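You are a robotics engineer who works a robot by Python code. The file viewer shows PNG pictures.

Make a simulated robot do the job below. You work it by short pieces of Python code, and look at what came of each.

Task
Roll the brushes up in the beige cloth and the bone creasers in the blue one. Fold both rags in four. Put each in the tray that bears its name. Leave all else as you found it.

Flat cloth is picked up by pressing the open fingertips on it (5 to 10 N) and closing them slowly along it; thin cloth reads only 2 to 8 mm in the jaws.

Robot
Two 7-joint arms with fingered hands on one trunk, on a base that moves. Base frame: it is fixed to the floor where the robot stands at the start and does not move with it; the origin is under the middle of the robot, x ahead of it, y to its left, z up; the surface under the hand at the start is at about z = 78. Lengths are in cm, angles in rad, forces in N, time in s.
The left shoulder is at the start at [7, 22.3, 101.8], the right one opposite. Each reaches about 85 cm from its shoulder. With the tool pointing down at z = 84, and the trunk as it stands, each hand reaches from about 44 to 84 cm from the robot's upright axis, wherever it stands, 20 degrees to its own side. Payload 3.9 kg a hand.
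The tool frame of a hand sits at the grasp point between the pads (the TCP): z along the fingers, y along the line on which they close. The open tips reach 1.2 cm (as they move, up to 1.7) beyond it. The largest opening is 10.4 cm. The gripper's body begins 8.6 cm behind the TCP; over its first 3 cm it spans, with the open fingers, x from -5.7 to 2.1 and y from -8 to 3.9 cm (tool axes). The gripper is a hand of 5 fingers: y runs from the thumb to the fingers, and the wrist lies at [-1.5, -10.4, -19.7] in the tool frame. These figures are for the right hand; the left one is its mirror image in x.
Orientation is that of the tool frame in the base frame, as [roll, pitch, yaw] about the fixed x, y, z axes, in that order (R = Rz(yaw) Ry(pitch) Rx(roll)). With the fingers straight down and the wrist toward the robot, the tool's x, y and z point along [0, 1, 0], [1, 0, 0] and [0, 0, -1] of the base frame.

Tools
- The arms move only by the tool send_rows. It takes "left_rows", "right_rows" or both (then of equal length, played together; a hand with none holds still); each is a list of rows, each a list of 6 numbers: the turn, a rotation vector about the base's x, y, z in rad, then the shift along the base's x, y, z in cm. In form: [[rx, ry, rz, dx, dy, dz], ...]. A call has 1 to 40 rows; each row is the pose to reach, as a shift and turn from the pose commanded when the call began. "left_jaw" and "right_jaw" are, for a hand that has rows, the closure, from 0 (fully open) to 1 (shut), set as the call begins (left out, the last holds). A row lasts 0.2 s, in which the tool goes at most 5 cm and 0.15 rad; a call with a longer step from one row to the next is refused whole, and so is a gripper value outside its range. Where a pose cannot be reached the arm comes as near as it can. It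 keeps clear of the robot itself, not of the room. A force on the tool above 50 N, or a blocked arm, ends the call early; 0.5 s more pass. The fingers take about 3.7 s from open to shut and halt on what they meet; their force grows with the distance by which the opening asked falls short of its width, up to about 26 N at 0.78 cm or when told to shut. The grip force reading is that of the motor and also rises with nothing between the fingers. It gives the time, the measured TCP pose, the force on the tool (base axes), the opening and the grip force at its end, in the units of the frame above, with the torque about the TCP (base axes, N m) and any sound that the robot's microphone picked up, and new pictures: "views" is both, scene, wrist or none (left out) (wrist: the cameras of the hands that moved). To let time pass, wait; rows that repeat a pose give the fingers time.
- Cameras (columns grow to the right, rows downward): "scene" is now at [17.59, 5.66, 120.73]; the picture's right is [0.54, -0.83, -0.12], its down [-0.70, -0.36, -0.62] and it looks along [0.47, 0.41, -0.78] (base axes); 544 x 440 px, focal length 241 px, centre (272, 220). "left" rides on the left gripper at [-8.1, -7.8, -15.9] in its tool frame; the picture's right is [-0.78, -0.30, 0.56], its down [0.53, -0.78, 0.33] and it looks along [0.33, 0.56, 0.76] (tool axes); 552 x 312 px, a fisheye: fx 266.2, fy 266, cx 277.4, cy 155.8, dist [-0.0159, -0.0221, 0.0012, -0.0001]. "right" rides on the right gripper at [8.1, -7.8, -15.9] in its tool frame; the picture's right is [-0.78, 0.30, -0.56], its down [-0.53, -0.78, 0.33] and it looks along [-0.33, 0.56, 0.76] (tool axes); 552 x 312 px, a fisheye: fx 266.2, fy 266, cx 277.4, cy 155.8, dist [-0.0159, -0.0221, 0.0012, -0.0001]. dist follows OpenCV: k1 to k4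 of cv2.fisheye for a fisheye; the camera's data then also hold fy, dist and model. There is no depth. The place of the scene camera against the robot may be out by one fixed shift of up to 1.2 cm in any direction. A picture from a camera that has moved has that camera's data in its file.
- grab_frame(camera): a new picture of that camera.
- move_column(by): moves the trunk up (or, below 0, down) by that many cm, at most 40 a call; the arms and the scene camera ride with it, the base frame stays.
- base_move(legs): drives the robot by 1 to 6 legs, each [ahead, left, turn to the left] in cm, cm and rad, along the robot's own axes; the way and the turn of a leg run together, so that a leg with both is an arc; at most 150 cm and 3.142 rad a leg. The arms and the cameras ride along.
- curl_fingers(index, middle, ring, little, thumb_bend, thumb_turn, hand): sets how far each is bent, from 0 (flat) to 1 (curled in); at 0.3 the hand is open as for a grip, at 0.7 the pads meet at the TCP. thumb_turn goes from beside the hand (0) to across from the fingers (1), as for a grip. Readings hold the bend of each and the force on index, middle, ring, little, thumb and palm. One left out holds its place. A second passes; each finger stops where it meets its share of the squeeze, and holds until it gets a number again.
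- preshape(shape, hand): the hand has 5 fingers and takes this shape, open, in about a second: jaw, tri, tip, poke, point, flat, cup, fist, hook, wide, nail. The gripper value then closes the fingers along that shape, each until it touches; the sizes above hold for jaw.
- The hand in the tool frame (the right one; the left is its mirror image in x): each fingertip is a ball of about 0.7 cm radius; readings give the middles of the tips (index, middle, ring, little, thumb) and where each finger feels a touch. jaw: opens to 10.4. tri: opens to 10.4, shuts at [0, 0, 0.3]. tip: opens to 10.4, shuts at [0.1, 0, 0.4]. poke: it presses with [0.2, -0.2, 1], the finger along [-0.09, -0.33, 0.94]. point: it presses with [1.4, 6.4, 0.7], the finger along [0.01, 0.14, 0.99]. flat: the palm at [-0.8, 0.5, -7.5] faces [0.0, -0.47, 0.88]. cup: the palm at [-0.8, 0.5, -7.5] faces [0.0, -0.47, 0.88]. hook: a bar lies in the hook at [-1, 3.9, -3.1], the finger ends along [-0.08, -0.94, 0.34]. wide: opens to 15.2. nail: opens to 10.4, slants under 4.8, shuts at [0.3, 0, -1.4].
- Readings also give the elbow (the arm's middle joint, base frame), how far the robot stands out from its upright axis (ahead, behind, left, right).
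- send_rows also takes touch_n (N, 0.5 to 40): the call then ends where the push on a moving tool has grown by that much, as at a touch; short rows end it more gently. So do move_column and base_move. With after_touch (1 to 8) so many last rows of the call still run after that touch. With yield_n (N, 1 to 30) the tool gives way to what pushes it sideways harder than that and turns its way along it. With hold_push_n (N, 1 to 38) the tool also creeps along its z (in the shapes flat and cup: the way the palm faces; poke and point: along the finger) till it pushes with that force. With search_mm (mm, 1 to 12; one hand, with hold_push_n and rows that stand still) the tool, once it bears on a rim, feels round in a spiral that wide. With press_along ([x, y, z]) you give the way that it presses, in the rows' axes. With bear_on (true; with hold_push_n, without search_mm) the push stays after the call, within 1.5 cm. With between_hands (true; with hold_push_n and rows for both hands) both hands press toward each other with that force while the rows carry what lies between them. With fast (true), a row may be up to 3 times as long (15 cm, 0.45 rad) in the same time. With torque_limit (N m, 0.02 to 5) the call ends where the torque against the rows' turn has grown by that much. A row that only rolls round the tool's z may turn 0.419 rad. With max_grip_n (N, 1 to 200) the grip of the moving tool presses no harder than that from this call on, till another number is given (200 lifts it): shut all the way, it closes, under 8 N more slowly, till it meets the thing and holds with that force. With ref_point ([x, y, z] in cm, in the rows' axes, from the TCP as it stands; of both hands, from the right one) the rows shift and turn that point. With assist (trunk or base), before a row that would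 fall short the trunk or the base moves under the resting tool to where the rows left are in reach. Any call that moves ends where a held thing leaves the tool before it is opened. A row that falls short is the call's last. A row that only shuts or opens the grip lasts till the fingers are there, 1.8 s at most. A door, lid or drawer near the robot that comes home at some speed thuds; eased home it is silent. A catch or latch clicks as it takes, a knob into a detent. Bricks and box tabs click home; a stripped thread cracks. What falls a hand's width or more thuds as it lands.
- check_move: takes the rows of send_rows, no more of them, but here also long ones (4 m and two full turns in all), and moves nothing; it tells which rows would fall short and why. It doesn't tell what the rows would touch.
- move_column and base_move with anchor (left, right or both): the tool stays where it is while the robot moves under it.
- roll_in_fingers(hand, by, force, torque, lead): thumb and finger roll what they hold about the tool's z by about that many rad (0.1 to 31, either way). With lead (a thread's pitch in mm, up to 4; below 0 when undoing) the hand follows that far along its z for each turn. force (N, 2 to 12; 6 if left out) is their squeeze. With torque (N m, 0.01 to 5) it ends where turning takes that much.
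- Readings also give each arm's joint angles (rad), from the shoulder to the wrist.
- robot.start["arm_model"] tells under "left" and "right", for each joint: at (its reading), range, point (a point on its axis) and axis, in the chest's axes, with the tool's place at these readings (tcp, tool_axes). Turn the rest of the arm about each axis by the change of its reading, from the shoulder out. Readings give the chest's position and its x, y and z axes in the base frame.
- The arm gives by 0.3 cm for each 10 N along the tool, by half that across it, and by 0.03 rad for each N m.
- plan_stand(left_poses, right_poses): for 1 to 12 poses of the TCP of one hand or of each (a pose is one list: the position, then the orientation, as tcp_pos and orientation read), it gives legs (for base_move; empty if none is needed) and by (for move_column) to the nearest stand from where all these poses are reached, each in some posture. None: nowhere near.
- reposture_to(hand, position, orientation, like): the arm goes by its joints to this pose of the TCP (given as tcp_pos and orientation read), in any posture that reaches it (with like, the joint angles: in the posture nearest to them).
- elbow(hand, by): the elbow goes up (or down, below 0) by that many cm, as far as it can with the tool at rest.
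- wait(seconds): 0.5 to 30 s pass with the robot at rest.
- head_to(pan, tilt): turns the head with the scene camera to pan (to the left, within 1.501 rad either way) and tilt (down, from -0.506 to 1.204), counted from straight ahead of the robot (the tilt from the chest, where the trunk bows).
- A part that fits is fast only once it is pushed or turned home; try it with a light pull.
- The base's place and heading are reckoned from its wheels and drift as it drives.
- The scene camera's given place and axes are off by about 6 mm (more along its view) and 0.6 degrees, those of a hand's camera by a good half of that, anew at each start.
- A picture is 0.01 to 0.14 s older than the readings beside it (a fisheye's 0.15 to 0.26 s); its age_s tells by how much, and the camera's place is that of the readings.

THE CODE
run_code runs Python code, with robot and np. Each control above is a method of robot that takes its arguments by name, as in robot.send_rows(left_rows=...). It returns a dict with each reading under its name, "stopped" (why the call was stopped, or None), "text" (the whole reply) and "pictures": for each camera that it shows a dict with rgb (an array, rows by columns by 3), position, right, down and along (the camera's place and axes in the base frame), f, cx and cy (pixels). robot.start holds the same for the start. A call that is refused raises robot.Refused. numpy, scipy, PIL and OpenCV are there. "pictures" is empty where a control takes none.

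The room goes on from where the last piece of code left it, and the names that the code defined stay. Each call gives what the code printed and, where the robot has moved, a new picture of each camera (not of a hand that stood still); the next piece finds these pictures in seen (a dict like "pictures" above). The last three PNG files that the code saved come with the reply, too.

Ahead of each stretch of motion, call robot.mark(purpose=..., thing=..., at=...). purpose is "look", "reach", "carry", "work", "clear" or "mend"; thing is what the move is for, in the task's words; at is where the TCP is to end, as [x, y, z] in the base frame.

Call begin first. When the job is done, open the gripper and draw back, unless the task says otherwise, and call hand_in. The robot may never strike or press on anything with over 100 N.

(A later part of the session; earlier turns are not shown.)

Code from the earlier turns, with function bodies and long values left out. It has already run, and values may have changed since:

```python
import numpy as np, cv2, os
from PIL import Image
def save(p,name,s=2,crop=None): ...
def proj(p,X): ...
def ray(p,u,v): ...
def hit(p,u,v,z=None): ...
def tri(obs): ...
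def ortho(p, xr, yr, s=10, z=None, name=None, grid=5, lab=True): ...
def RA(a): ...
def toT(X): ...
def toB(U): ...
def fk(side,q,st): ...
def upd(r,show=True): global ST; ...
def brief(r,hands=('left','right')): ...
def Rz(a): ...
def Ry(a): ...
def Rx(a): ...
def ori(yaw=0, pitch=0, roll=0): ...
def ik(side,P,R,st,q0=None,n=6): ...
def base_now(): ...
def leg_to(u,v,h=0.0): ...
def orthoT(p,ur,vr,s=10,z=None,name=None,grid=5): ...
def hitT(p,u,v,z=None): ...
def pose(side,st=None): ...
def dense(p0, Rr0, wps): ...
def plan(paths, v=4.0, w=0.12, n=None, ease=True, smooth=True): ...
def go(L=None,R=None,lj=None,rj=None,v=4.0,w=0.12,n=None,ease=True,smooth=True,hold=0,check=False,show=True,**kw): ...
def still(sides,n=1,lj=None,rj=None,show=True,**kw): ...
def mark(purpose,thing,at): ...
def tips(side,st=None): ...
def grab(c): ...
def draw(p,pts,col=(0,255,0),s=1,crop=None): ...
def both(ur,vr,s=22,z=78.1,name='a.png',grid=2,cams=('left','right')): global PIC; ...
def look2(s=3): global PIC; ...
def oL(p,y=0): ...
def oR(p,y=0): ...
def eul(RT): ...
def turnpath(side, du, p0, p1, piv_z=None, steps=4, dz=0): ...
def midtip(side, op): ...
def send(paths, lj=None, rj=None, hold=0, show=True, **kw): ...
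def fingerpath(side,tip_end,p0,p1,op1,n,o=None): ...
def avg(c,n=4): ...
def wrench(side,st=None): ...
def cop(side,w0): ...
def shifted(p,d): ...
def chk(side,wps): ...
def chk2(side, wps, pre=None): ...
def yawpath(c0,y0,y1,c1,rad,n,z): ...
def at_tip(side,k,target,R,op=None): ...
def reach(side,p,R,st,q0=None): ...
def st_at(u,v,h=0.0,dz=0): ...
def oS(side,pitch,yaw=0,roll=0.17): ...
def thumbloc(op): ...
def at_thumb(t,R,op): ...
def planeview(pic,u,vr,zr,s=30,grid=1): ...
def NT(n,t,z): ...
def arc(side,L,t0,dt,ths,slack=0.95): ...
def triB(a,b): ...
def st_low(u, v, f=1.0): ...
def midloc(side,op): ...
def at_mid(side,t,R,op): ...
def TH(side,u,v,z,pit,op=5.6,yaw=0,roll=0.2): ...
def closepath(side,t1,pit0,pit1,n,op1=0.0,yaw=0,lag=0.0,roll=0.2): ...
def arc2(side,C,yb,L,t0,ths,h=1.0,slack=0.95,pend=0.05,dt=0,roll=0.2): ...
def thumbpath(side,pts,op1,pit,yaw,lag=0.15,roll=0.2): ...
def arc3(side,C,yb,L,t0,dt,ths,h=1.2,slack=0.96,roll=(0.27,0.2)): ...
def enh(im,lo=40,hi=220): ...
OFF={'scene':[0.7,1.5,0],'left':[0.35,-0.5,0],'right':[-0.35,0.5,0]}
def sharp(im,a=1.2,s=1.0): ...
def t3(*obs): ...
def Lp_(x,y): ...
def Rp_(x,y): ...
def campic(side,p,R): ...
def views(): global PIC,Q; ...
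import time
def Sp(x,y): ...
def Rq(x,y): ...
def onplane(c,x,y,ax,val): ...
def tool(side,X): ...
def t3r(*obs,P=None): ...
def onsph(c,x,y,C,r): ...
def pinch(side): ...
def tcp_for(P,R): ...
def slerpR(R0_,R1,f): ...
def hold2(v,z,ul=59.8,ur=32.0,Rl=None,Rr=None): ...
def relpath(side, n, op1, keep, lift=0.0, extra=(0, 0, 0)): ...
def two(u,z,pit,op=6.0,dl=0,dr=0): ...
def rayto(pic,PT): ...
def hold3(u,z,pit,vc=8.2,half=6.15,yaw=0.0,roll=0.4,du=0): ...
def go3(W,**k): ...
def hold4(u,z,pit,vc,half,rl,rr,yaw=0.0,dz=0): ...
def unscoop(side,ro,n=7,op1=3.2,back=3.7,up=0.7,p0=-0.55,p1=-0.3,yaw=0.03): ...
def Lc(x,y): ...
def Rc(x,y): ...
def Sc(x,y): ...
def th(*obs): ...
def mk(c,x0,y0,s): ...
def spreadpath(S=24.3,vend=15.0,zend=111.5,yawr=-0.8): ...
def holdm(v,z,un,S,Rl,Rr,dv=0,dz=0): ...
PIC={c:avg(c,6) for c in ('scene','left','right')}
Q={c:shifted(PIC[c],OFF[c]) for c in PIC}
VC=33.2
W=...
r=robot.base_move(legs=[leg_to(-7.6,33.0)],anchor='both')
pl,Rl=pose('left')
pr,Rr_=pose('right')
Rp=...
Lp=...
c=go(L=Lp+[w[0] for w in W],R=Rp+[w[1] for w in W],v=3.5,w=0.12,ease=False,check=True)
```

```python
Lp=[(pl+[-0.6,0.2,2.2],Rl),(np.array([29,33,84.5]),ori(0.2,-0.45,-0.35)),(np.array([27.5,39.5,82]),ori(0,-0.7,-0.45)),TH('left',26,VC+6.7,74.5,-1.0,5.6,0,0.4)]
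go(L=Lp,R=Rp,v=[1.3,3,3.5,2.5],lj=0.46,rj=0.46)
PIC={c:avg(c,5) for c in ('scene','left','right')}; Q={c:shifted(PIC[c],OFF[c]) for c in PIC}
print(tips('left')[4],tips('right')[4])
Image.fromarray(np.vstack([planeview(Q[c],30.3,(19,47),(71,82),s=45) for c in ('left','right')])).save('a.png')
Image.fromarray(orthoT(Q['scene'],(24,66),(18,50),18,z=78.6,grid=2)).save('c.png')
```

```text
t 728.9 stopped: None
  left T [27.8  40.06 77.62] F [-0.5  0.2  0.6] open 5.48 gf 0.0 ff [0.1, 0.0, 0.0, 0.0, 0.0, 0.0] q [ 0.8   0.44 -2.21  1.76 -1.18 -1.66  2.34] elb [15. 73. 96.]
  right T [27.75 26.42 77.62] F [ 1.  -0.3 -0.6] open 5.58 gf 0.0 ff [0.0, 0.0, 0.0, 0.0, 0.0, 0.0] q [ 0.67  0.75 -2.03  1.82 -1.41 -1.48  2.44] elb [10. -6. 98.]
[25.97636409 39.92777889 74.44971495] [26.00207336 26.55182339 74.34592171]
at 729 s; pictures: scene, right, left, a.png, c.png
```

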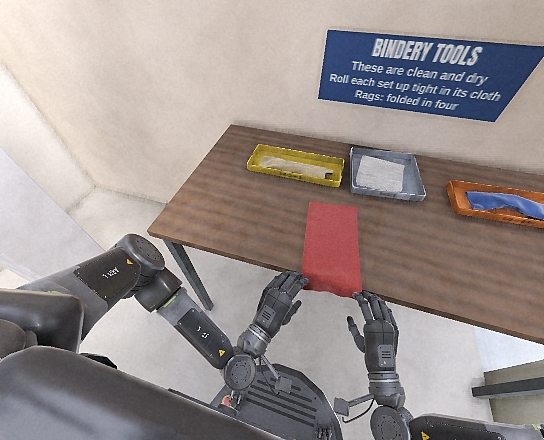

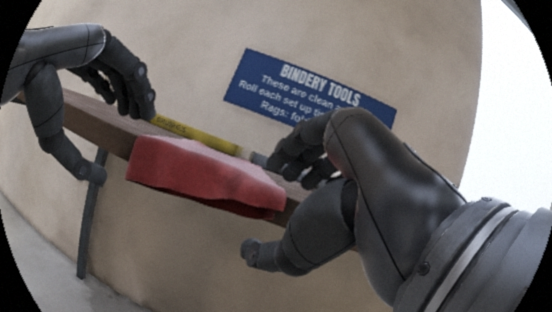

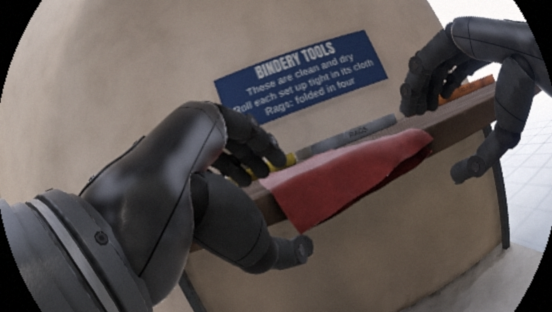

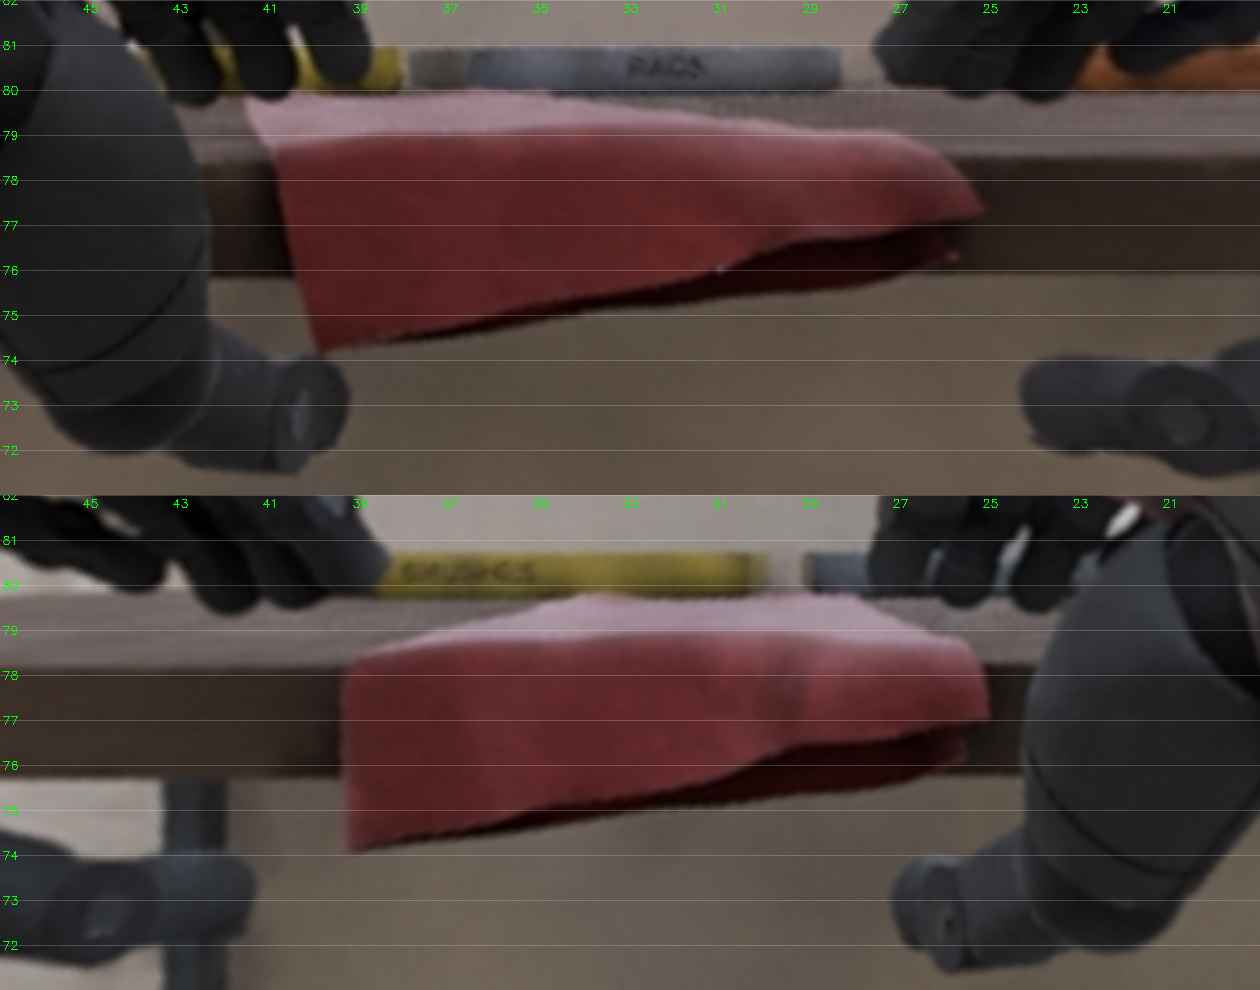

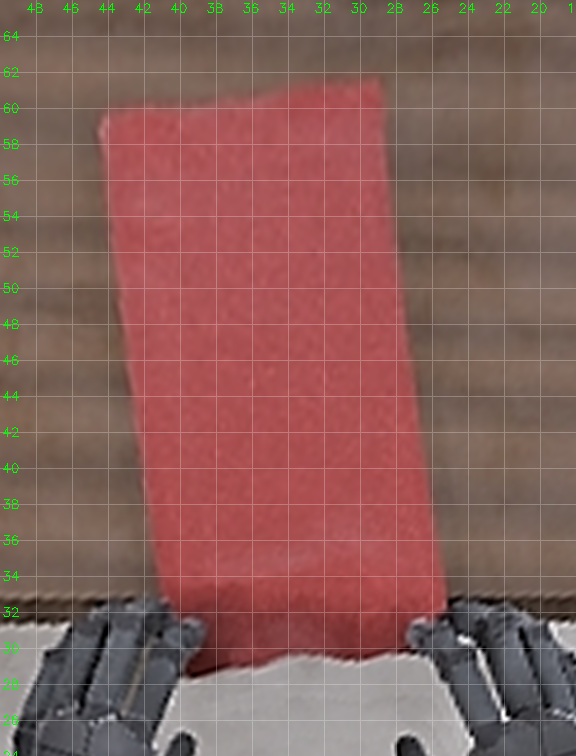

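```python
for nm,(a,b) in dict(L=((39.9,74.15),(39.25,74.1)),Rbot=((25.7,76.25),(25.55,76.2)),Rtop=((25.1,77.25),(25.05,77.0)),Ledge=((40.9,78.7),(39.4,78.3))).items():
    o=[rayto(Q['left'],(30.3,)+a),rayto(Q['right'],(30.3,)+b)]
    X,e=tri(o); o2=[(PIC[c],x[1],x[2]) for c,x in zip(('left','right'),o)]; X2,e2=tri(o2); print(nm,toT(X).round(1),np.round(e,2),'raw',toT(X2).round(1))
for s,oth in (('left','right'),('right','left')): print(s,proj(PIC[s],toB(tips(oth)[4])).round(1),proj(Q[s],toB(tips(oth)[4])).round(1),proj(PIC[s],toB(tips(s)[4])).round(1))
look2(2.5)
```

```text
L [31.6 39.9 73.7] [0.03 0.03] raw [29.3 39.4 74.4]
Rbot [30.6 25.5 76.2] [0.03 0.03] raw [29.1 26.1 76.5]
Rtop [30.4 25.  77.1] [0.12 0.12] raw [29.  25.7 77.3]
Ledge [33.4 41.1 78.2] [0.23 0.23] raw [30.9 40.4 78.4]
left [455.5 178.6] [457.3 175.9] [296.8 251.3]
right [ 99.6 176.6] [ 92.9 174.3] [256.7 251.6]
at 729 s; pictures: b.png
```

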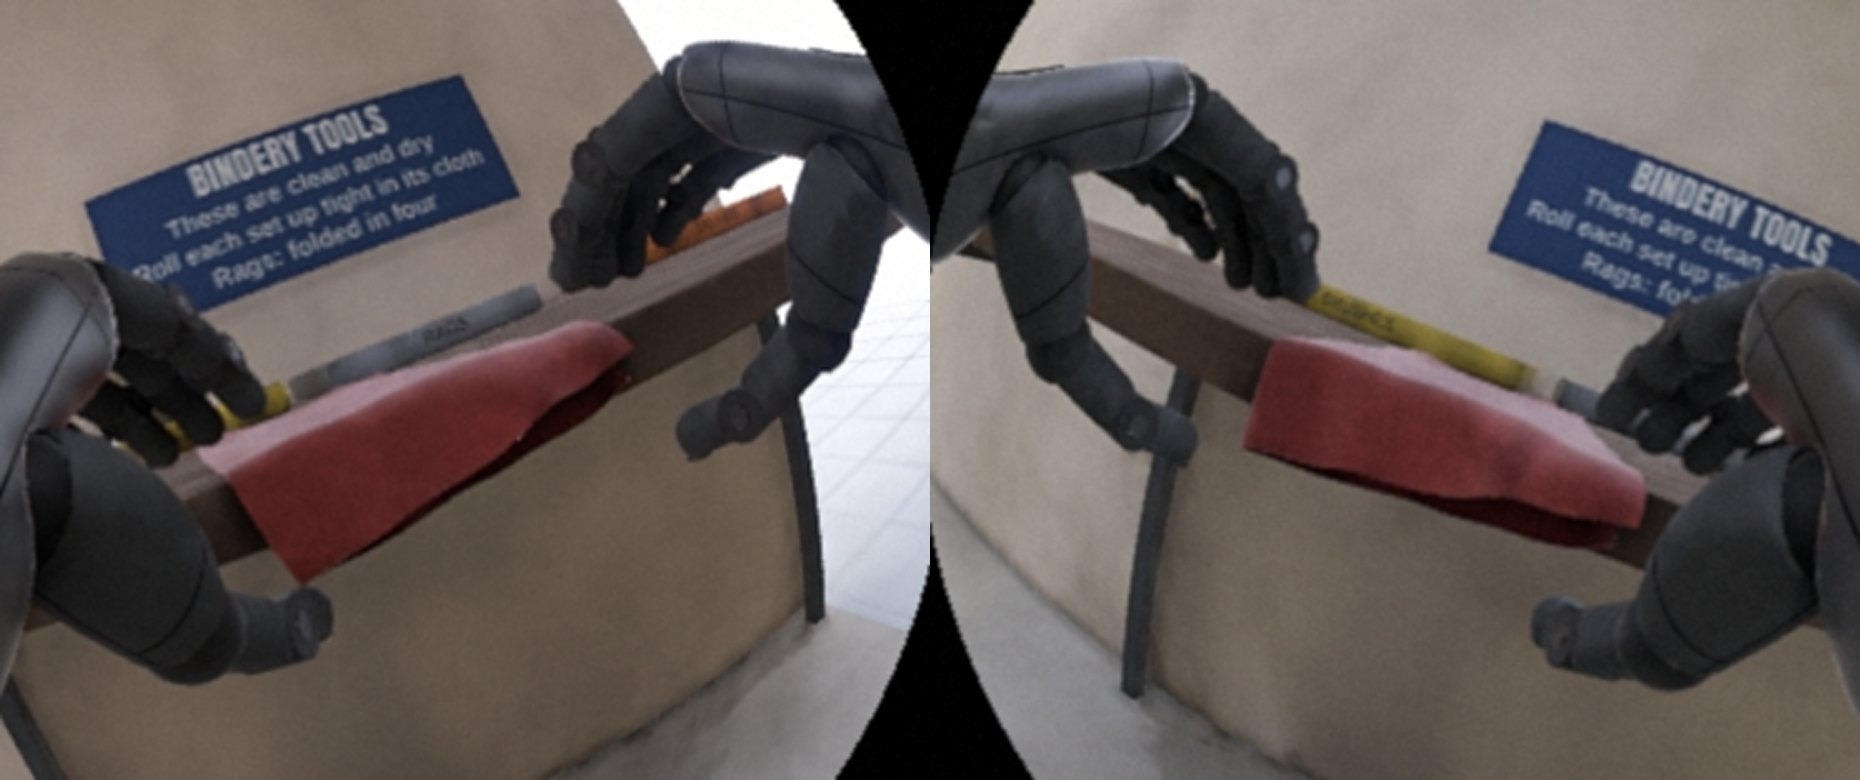

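```python
VL,VR=37.9,27.3
def two2(ul,zl,ur,zr,pit,op=6.0,dl=0,dr=0): return TH('left',ul,VL+dl,zl,pit,op,0,0.4),TH('right',ur,VR+dr,zr,pit,op,0,0.4)
W=[two2(28.3,72.3,28.5,73.3,-1.3,6.0,0.5,-0.3),two2(30.6,72.0,31.0,73.1,-1.45),two2(33.3,72.05,33.3,73.2,-1.45),two2(33.2,73.3,33.2,73.8,-1.5),two2(32.2,74.0,32.4,74.3,-1.55),two2(31.1,74.8,31.7,75.1,-1.55),two2(30.4,75.8,31.45,76.0,-1.5),two2(30.0,76.9,31.4,76.9,-1.4)]
V=[1.5,1.2,1.0,0.8,0.8,0.8,0.8,0.8]
c=go3(W,v=V,check=True)
if 'every row' in c['text']:
    go3(W,v=V,lj=0.41,rj=0.41)
    print(tips('left')[4].round(1),tips('right')[4].round(1)); look2(2.5)
    p=avg('scene',3); save(p,'a.png',9,crop=(275,235,395,325))
```

```text
18 rows: every row is in reach
left fingertips at the last pose, as now bent (base frame): [[21.9, 43.3, 84.1], [22.2, 45.0, 84.0], [22.1, 46.8, 83.9], [21.2, 48.4, 84.2], [20.7, 43.7, 77.0]]
right fingertips at the last pose, as now bent (base frame): [[25.3, 34.6, 84.0], [26.3, 33.2, 83.9], [27.1, 31.6, 83.9], [26.9, 29.6, 84.3], [24.4, 33.7, 76.9]]
t 733.0 stopped: None
  left T [30.44 38.   80.62] F [-0.6 -0.1  0.6] open 6.01 gf 0.0 ff [0.0, 0.0, 0.1, 0.0, 0.1, 0.0] q [ 0.63  0.39 -1.96  1.45 -1.62 -1.64  2.33] elb [12. 71. 92.]
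  right T [31.79 27.18 80.63] F [ 1.  -0.5 -0.6] open 6.11 gf 0.1 ff [0.0, 0.0, 0.0, 0.0, 0.1, 0.0] q [ 0.63  0.64 -1.92  1.52 -1.69 -1.62  2.5 ] elb [10. -3. 95.]
[30.1 37.9 76.7] [31.4 27.3 76.7]
at 733 s; pictures: scene, right, left, b.png, a.png
```

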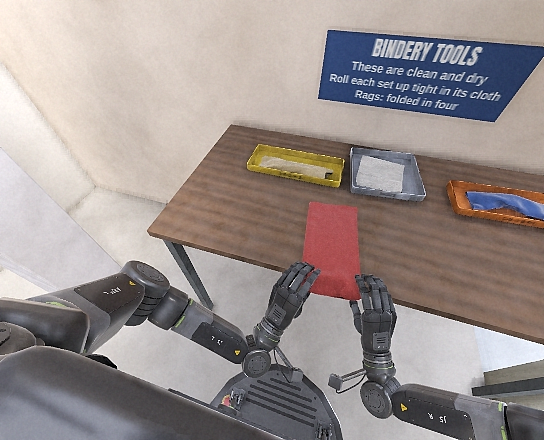

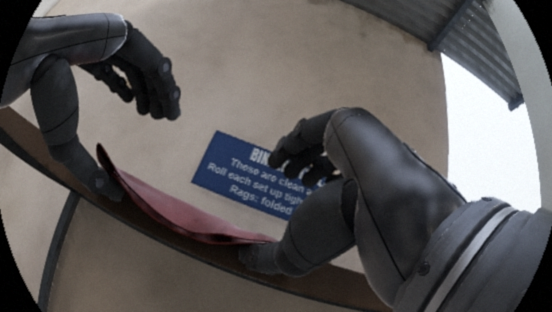

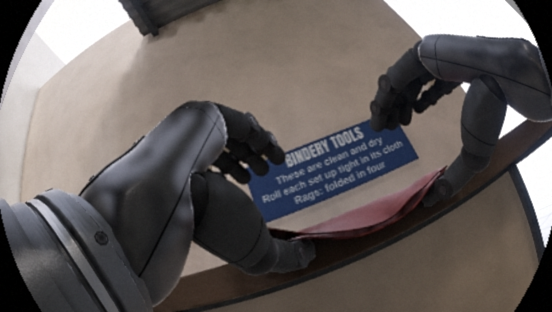

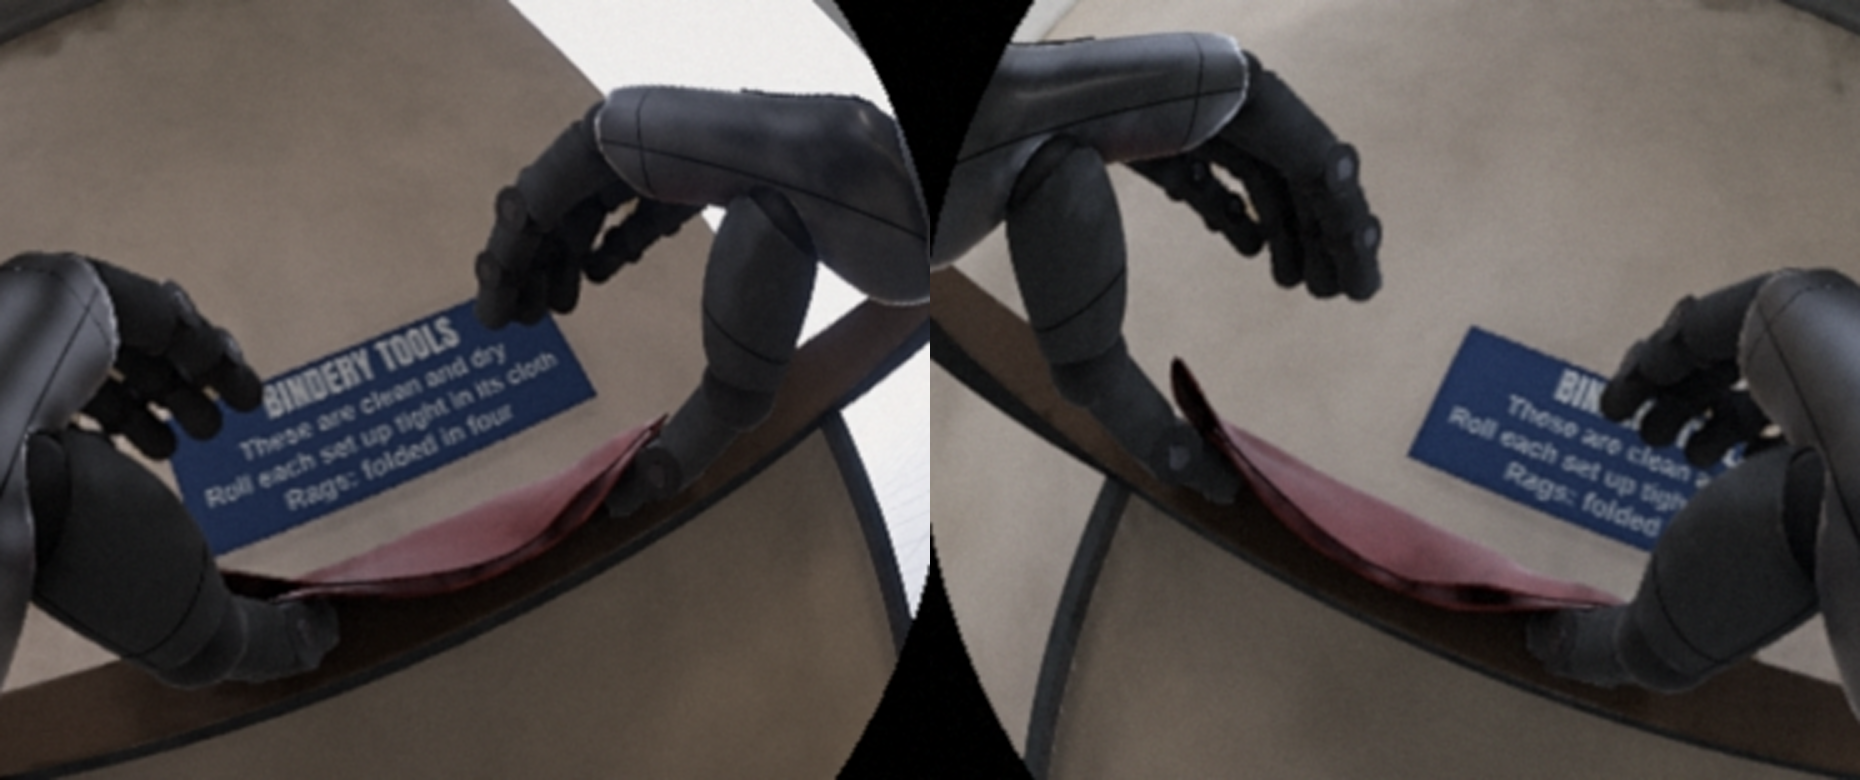

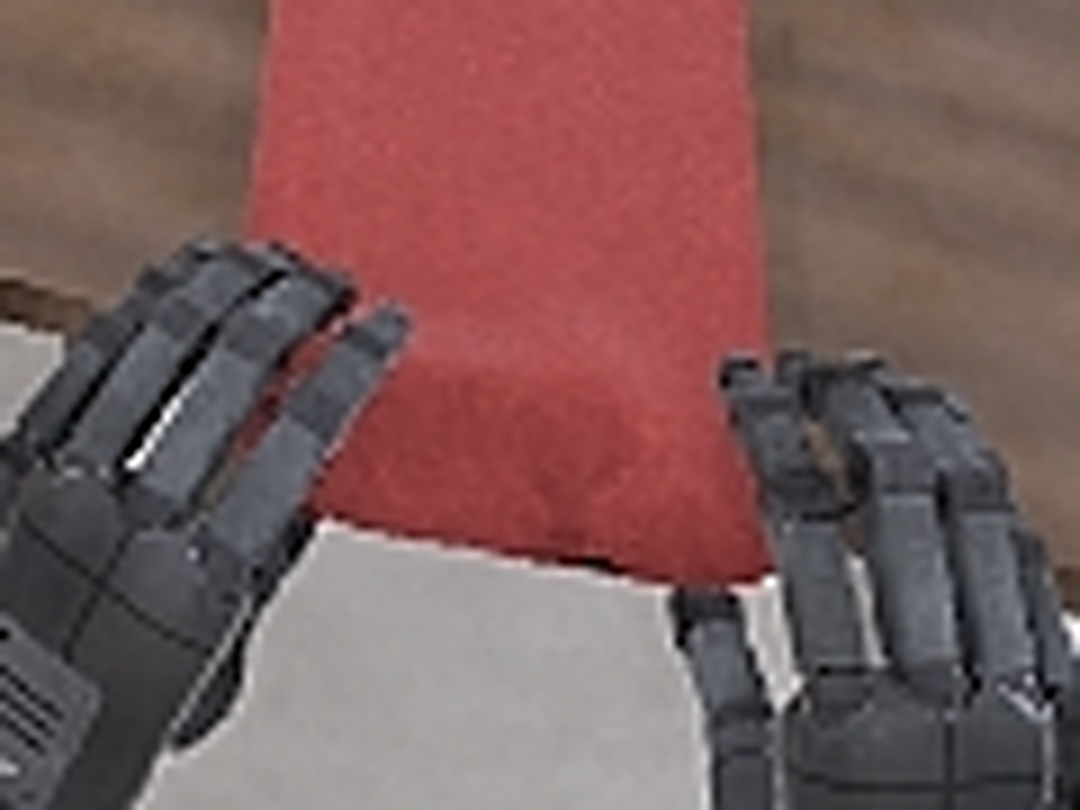

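```python
Qs=shifted(p,OFF['scene'])
H=[hitT(Qs,275+(x+0.5)/9-0.5,235+(y+0.5)/9-0.5,z).round(1) for x,y,z in ((318,515,78.2),(705,590,78.0),(775,575,78.4),(235,470,79))]; print(H)
print(((proj(Qs,np.array([toB(tips(s)[4]) for s in ('left','right')]))-[275,235])*9).round(0))
dl=tips('left')[4][0]-H[0][0]; dr=tips('right')[4][0]-H[1][0]; print(dl,dr)
```

```text
[array([28.4, 37.6, 78.2]), array([29.5, 26.9, 78. ]), array([30.4, 25.2, 78.4]), array([28.6, 40.2, 79. ])]
[[312. 475.]
 [683. 538.]]
1.6989690227903935 1.9191033646638118
at 733 s; pictures: none, as the robot has not moved
```

```python
send({'left':closepath('left',(30.45,VL+0.25,77.7),-1.4,-1.2,12,roll=0.4),'right':closepath('right',(31.45,VR-0.1,77.7),-1.4,-1.2,12,roll=0.4)},lj=1,rj=1,hold=1,max_grip_n=12)
look2(2.5); p=avg('scene',3); Image.fromarray(orthoT(shifted(p,OFF['scene']),(22,66),(18,48),20,z=78.5,grid=2)).save('a.png')
print(pinch('left').round(2),pinch('right').round(2))
Image.fromarray(orthoT(shifted(p,OFF['scene']),(64,98),(4,38),24,z=79.0,grid=2)).save('c.png')
```

```text
t 736.1 stopped: None
  left T [30.41 38.27 78.55] F [-0.5  0.1  0.8] open 0.0 gf 12.0 ff [0.1, 0.0, 0.0, 0.2, 0.1, 0.0] q [ 0.62  0.44 -1.93  1.56 -1.47 -1.52  2.32] elb [11. 72. 93.]
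  right T [31.42 27.18 78.71] F [-0.8 -0.1  4.8] open 0.0 gf 11.8 ff [0.0, 0.0, 1.6, 0.1, 0.0, 0.1] q [ 0.62  0.68 -1.91  1.62 -1.56 -1.5   2.49] elb [10. -4. 96.]
[30.71 38.13 78.43] [31.72 27.32 78.6 ]
at 737 s; pictures: scene, right, left, b.png, a.png, c.png
```

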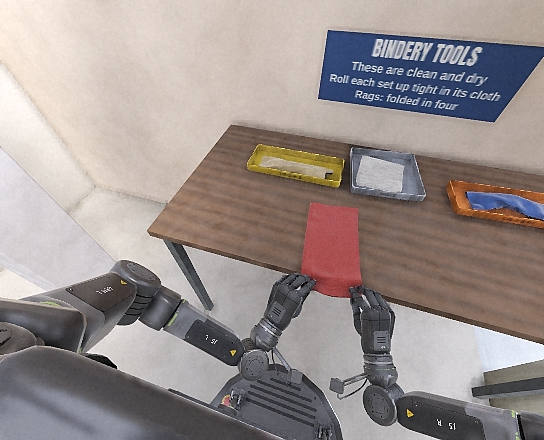

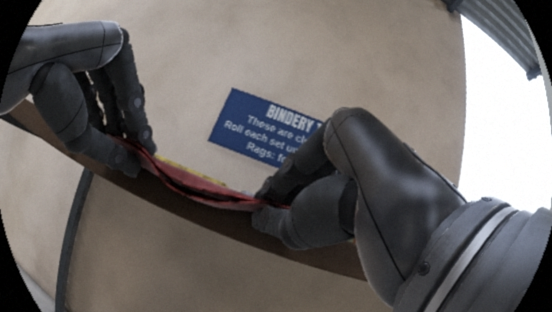

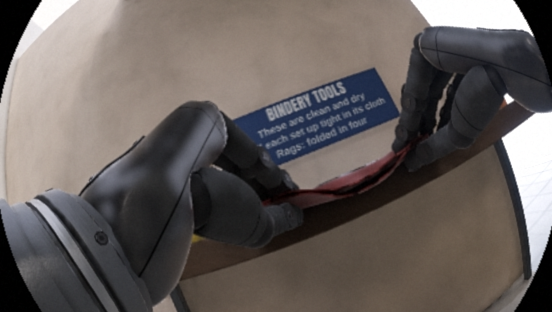

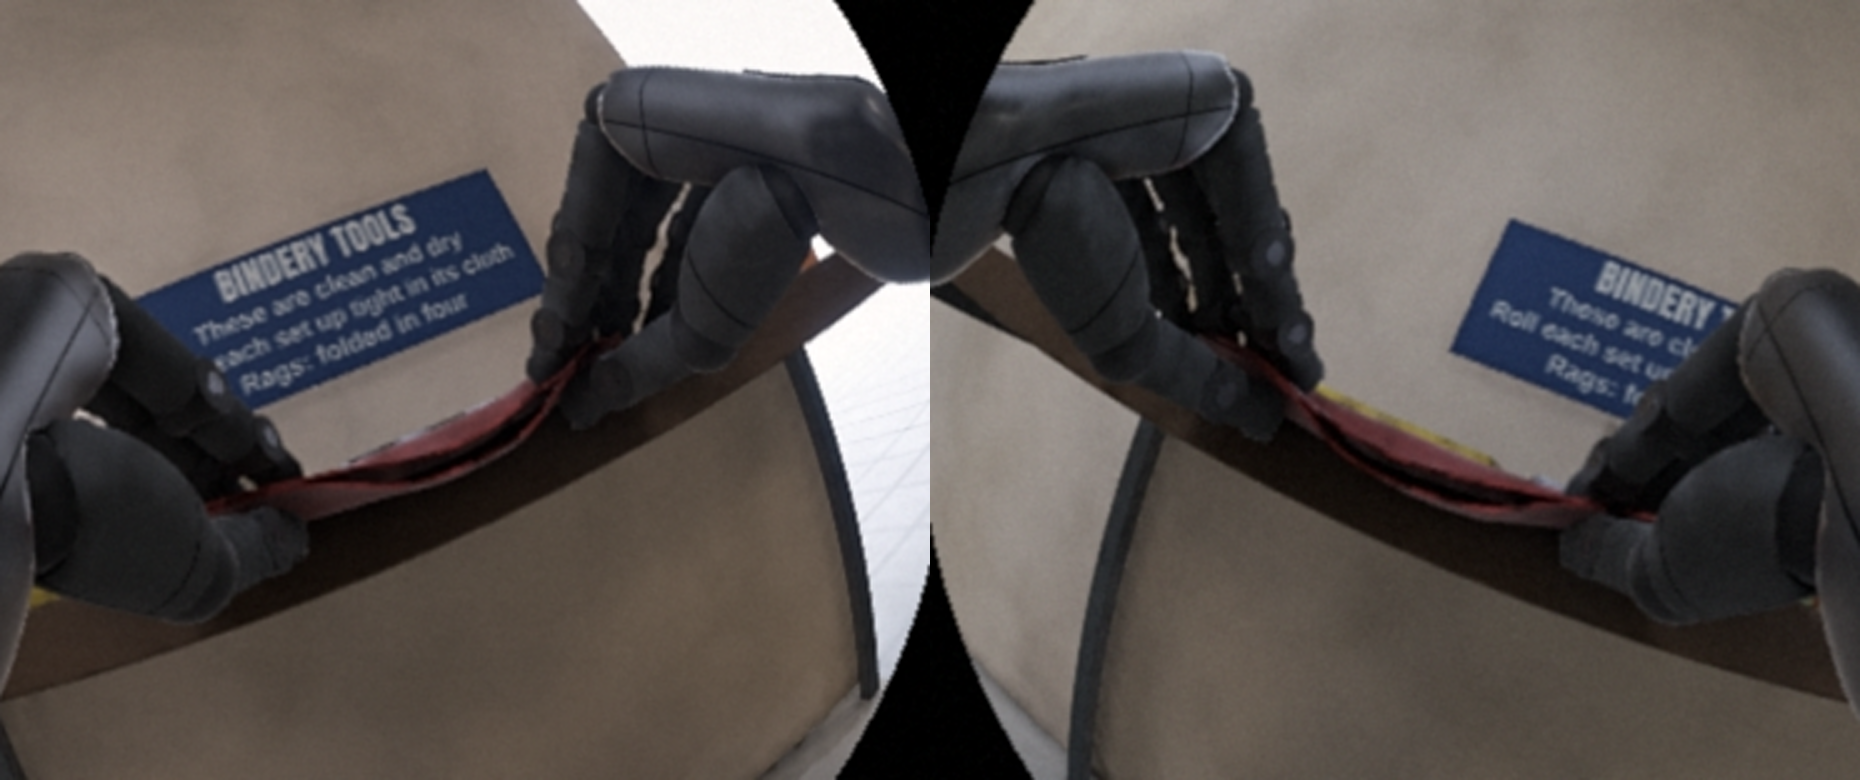

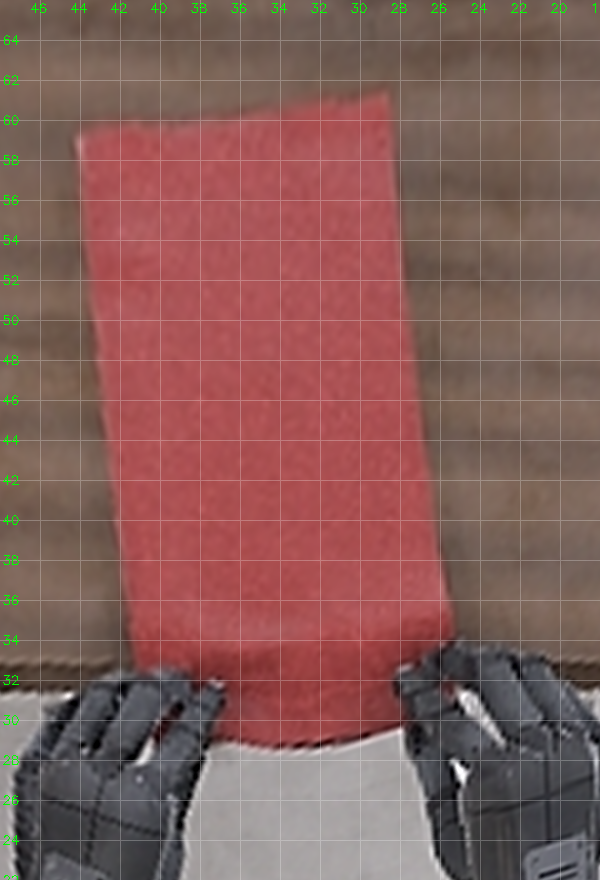

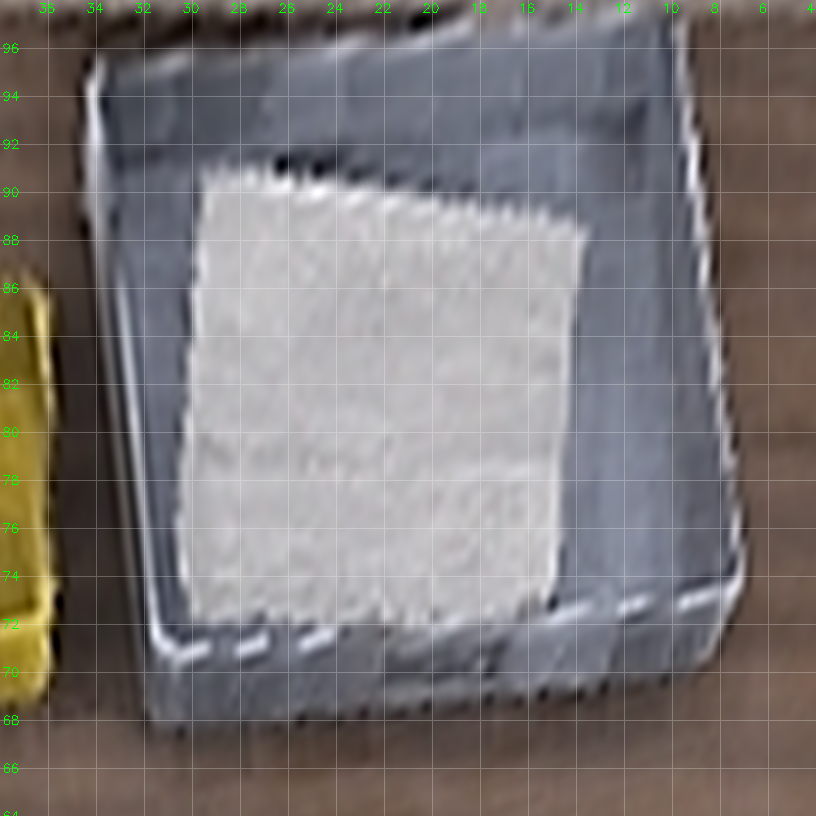

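```python
b=base_now()[0]; vc=b[1]+1.3
W=[hold3(32.0,84,-1.1,33.0,5.45,0.07),hold3(38.5,96.5,-0.9,35.5,5.5,0.03),hold3(48.5,112.0,-0.8,vc,5.5,0.0)]
c=go3(W,v=2.4,check=True)
if 'every row' in c['text']:
    mark('carry','red rag',(77,21.3,81.5))
    go3(W,v=2.4)
    r=robot.base_move(legs=[leg_to(15,20.0)]); upd(r,False); print(r['stopped'],base_now(),pinch('left').round(1),pinch('right').round(1)); brief(r)
    time.sleep(2.0); views(); save(PIC['scene'],'a.png',5,crop=(220,70,420,270)); look2(2.5)
```

```text
20 rows: every row is in reach
left fingertips at the last pose, as now bent (base frame): [[37.6, 53.8, 112.4], [37.6, 55.4, 111.7], [37.2, 57.0, 111.3], [36.5, 58.8, 112.0], [36.5, 54.1, 111.1]]
right fingertips at the last pose, as now bent (base frame): [[39.7, 44.1, 112.1], [40.6, 42.8, 111.6], [41.0, 41.1, 111.4], [41.0, 39.3, 111.8], [39.1, 43.4, 111.0]]
t 746.4 stopped: None
  left T [ 48.31  44.58 112.21] F [-0.2 -0.1  0.4] open 0.0 gf 12.4 ff [0.0, 0.0, 0.1, 0.0, 0.0, 0.0] q [ 1.42  0.8  -1.42  2.14  0.05 -1.02  1.7 ] elb [ 19.  82. 115.]
  right T [ 48.29  33.37 111.97] F [ 0.8 -0.6 -0.6] open 0.0 gf 5.4 ff [0.0, 0.0, 0.1, 0.0, 0.1, 0.1] q [ 1.52  0.74 -1.53  2.12  0.05 -1.07  1.78] elb [ 21.  -5. 117.]
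None (array([15.62699285, 19.96450837]), -0.0050000000000000044) [ 70.5  26.1 111.9] [ 70.4  15.2 111.8]
t 749.1 stopped: None
  left T [ 70.31  26.26 112.15] F [-0.2  0.   0.7] open 0.0 gf 12.1 ff [0.0, 0.0, 0.0, 0.0, 0.0, 0.0] q [ 1.42  0.8  -1.42  2.14  0.04 -1.02  1.7 ] elb [ 41.  64. 115.]
  right T [ 70.2   15.02 112.  ] F [ 0.3 -0.4 -0.6] open 0.0 gf 5.4 ff [0.0, 0.0, 0.0, 0.0, 0.0, 0.1] q [ 1.52  0.74 -1.53  2.12  0.05 -1.07  1.78] elb [ 42. -23. 117.]
at 753 s; pictures: scene, right, left, a.png, b.png
```

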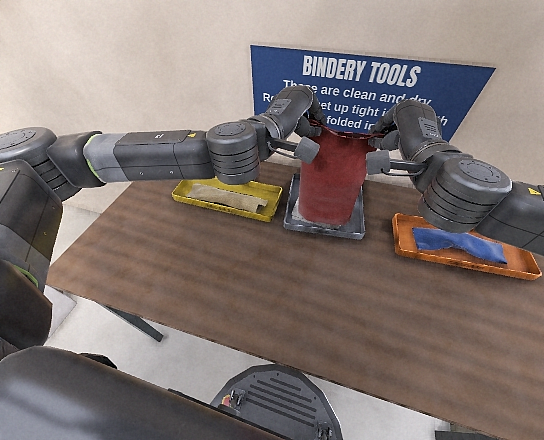

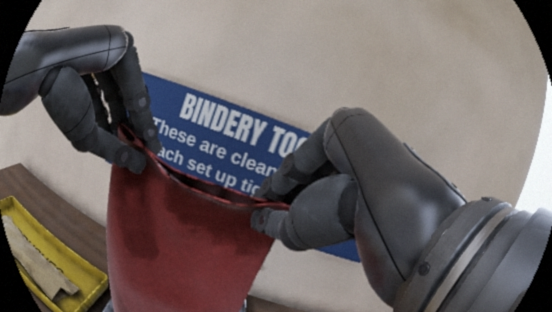

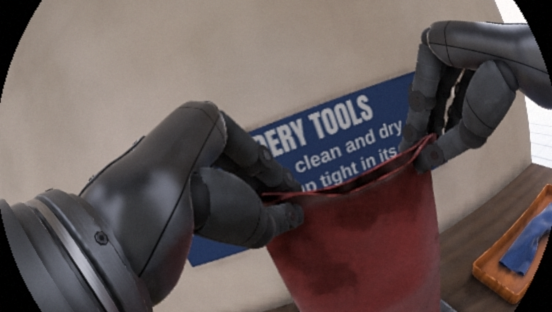

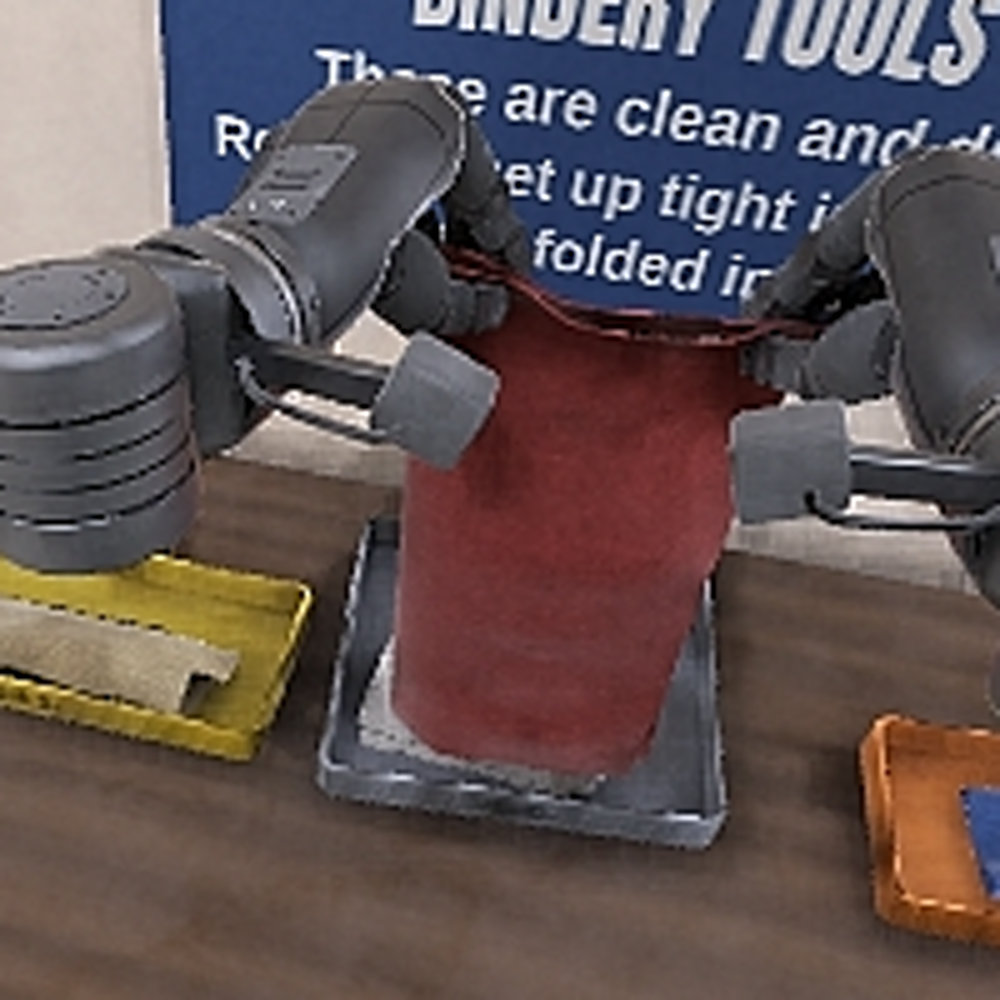

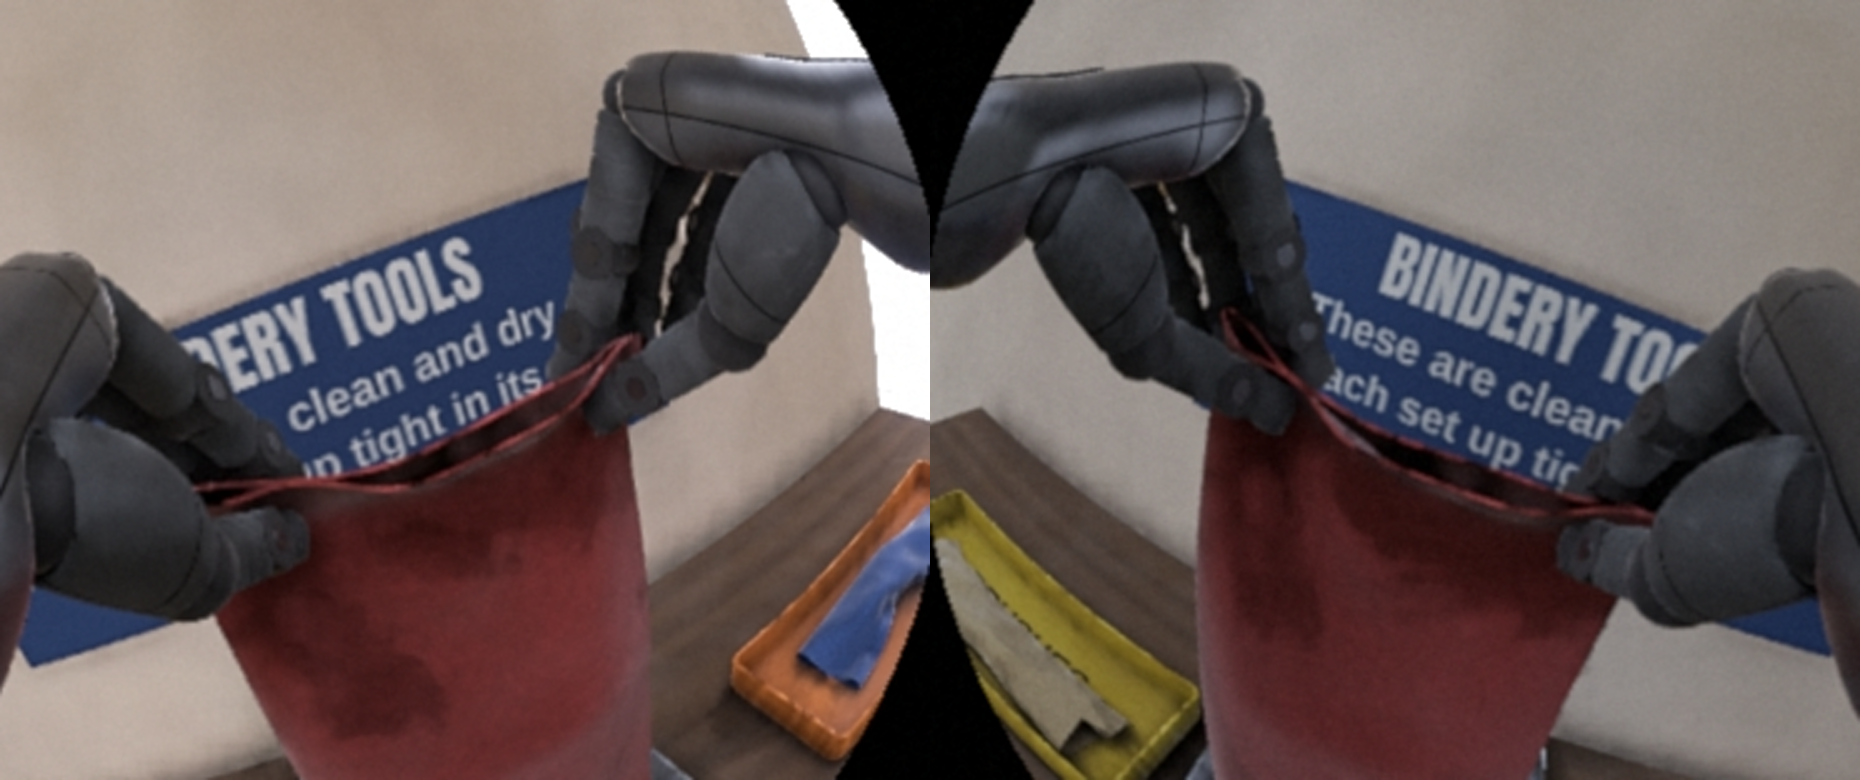

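```python
S_=mk('scene',220,70,5)
for nm,xy in dict(left=(392,705),l2=(440,753),mid=(530,768),r2=(620,775),right=(650,750)).items(): print(nm,[onplane(*S_(*xy),2,z) for z in (82,83)])
for nm,xy in dict(nl=(322,765),nr=(722,808),fl=(372,522)).items(): print(nm,onplane(*S_(*xy),2,80.9))
for nm,xy in dict(gl=(362,742),gr=(590,790)).items(): print(nm,onplane(*S_(*xy),2,79.0))
print(toT(PIC['scene']['position']))
```

```text
left [array([73.4, 28.3, 82. ]), array([72.5, 28.2, 83. ])]
l2 [array([70.5, 24.7, 82. ]), array([69.6, 24.6, 83. ])]
mid [array([70.9, 19.4, 82. ]), array([70. , 19.4, 83. ])]
r2 [array([71.9, 14.2, 82. ]), array([71. , 14.3, 83. ])]
right [array([74.3, 12.7, 82. ]), array([73.4, 12.9, 83. ])]
nl [68.4 31.4 80.9]
nr [72.   8.1 80.9]
fl [91.3 33.9 80.9]
gl [72.5 29.8 79. ]
gr [72.7 15.5 79. ]
Traceback (most recent call last):
  File "code266", line 5, in <module>
    print(toT(PIC['scene']['position']))
              ~~~^^^^^^^^^
KeyError: 'scene'
at 753 s; pictures: none, as the robot has not moved
```

```python
W=[hold3(72.2,109.4,-0.8,21.0,5.55,0.0),hold3(75.6,107.9,-0.82,21.2,5.6,0.0),hold3(79.6,104.6,-0.88,21.3,5.6,0.0)]
W2=[hold3(85,98.8,-0.97,21.4,5.6,0.02),hold3(90.0,93.2,-1.05,21.5,5.6,0.03)]
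c=go3(W+W2,v=1.2,check=True)
if 'every row' in c['text']:
    mark('work','red rag',(90,21.5,93.2))
    go3(W,v=1.1,rj=1,lj=1,max_grip_n=12); views()
    save(enh(sharp(PIC['scene']['rgb'],0.5),10,200),'a.png',9,crop=(270,130,390,250))
    Image.fromarray(orthoT(Q['scene'],(64,98),(4,38),24,z=79.4,grid=2)).save('c.png')
```

```text
28 rows: every row is in reach
left fingertips at the last pose, as now bent (base frame): [[81.7, 46.0, 93.7], [81.7, 47.8, 93.1], [81.4, 49.5, 92.7], [80.5, 51.2, 93.3], [80.9, 46.5, 92.2]]
right fingertips at the last pose, as now bent (base frame): [[84.0, 36.5, 93.4], [85.1, 35.2, 93.1], [85.6, 33.6, 92.9], [85.7, 31.7, 93.3], [83.7, 35.8, 92.1]]
t 760.1 stopped: None
  left T [ 79.46  27.07 104.81] F [-0.6 -0.8  0.5] open 0.0 gf 11.7 ff [0.2, 0.0, 0.0, 0.0, 0.0, 0.0] q [ 1.23  0.68 -1.4   1.74 -0.31 -0.73  1.84] elb [ 42.  61. 109.]
  right T [ 79.35  15.62 104.83] F [ 0.7  0.  -0.1] open 0.0 gf 5.5 ff [0.0, 0.0, 0.0, 0.0, 0.1, 0.0] q [ 1.33  0.61 -1.54  1.72 -0.32 -0.8   1.95] elb [ 44. -20. 111.]
at 761 s; pictures: scene, right, left, a.png, c.png
```

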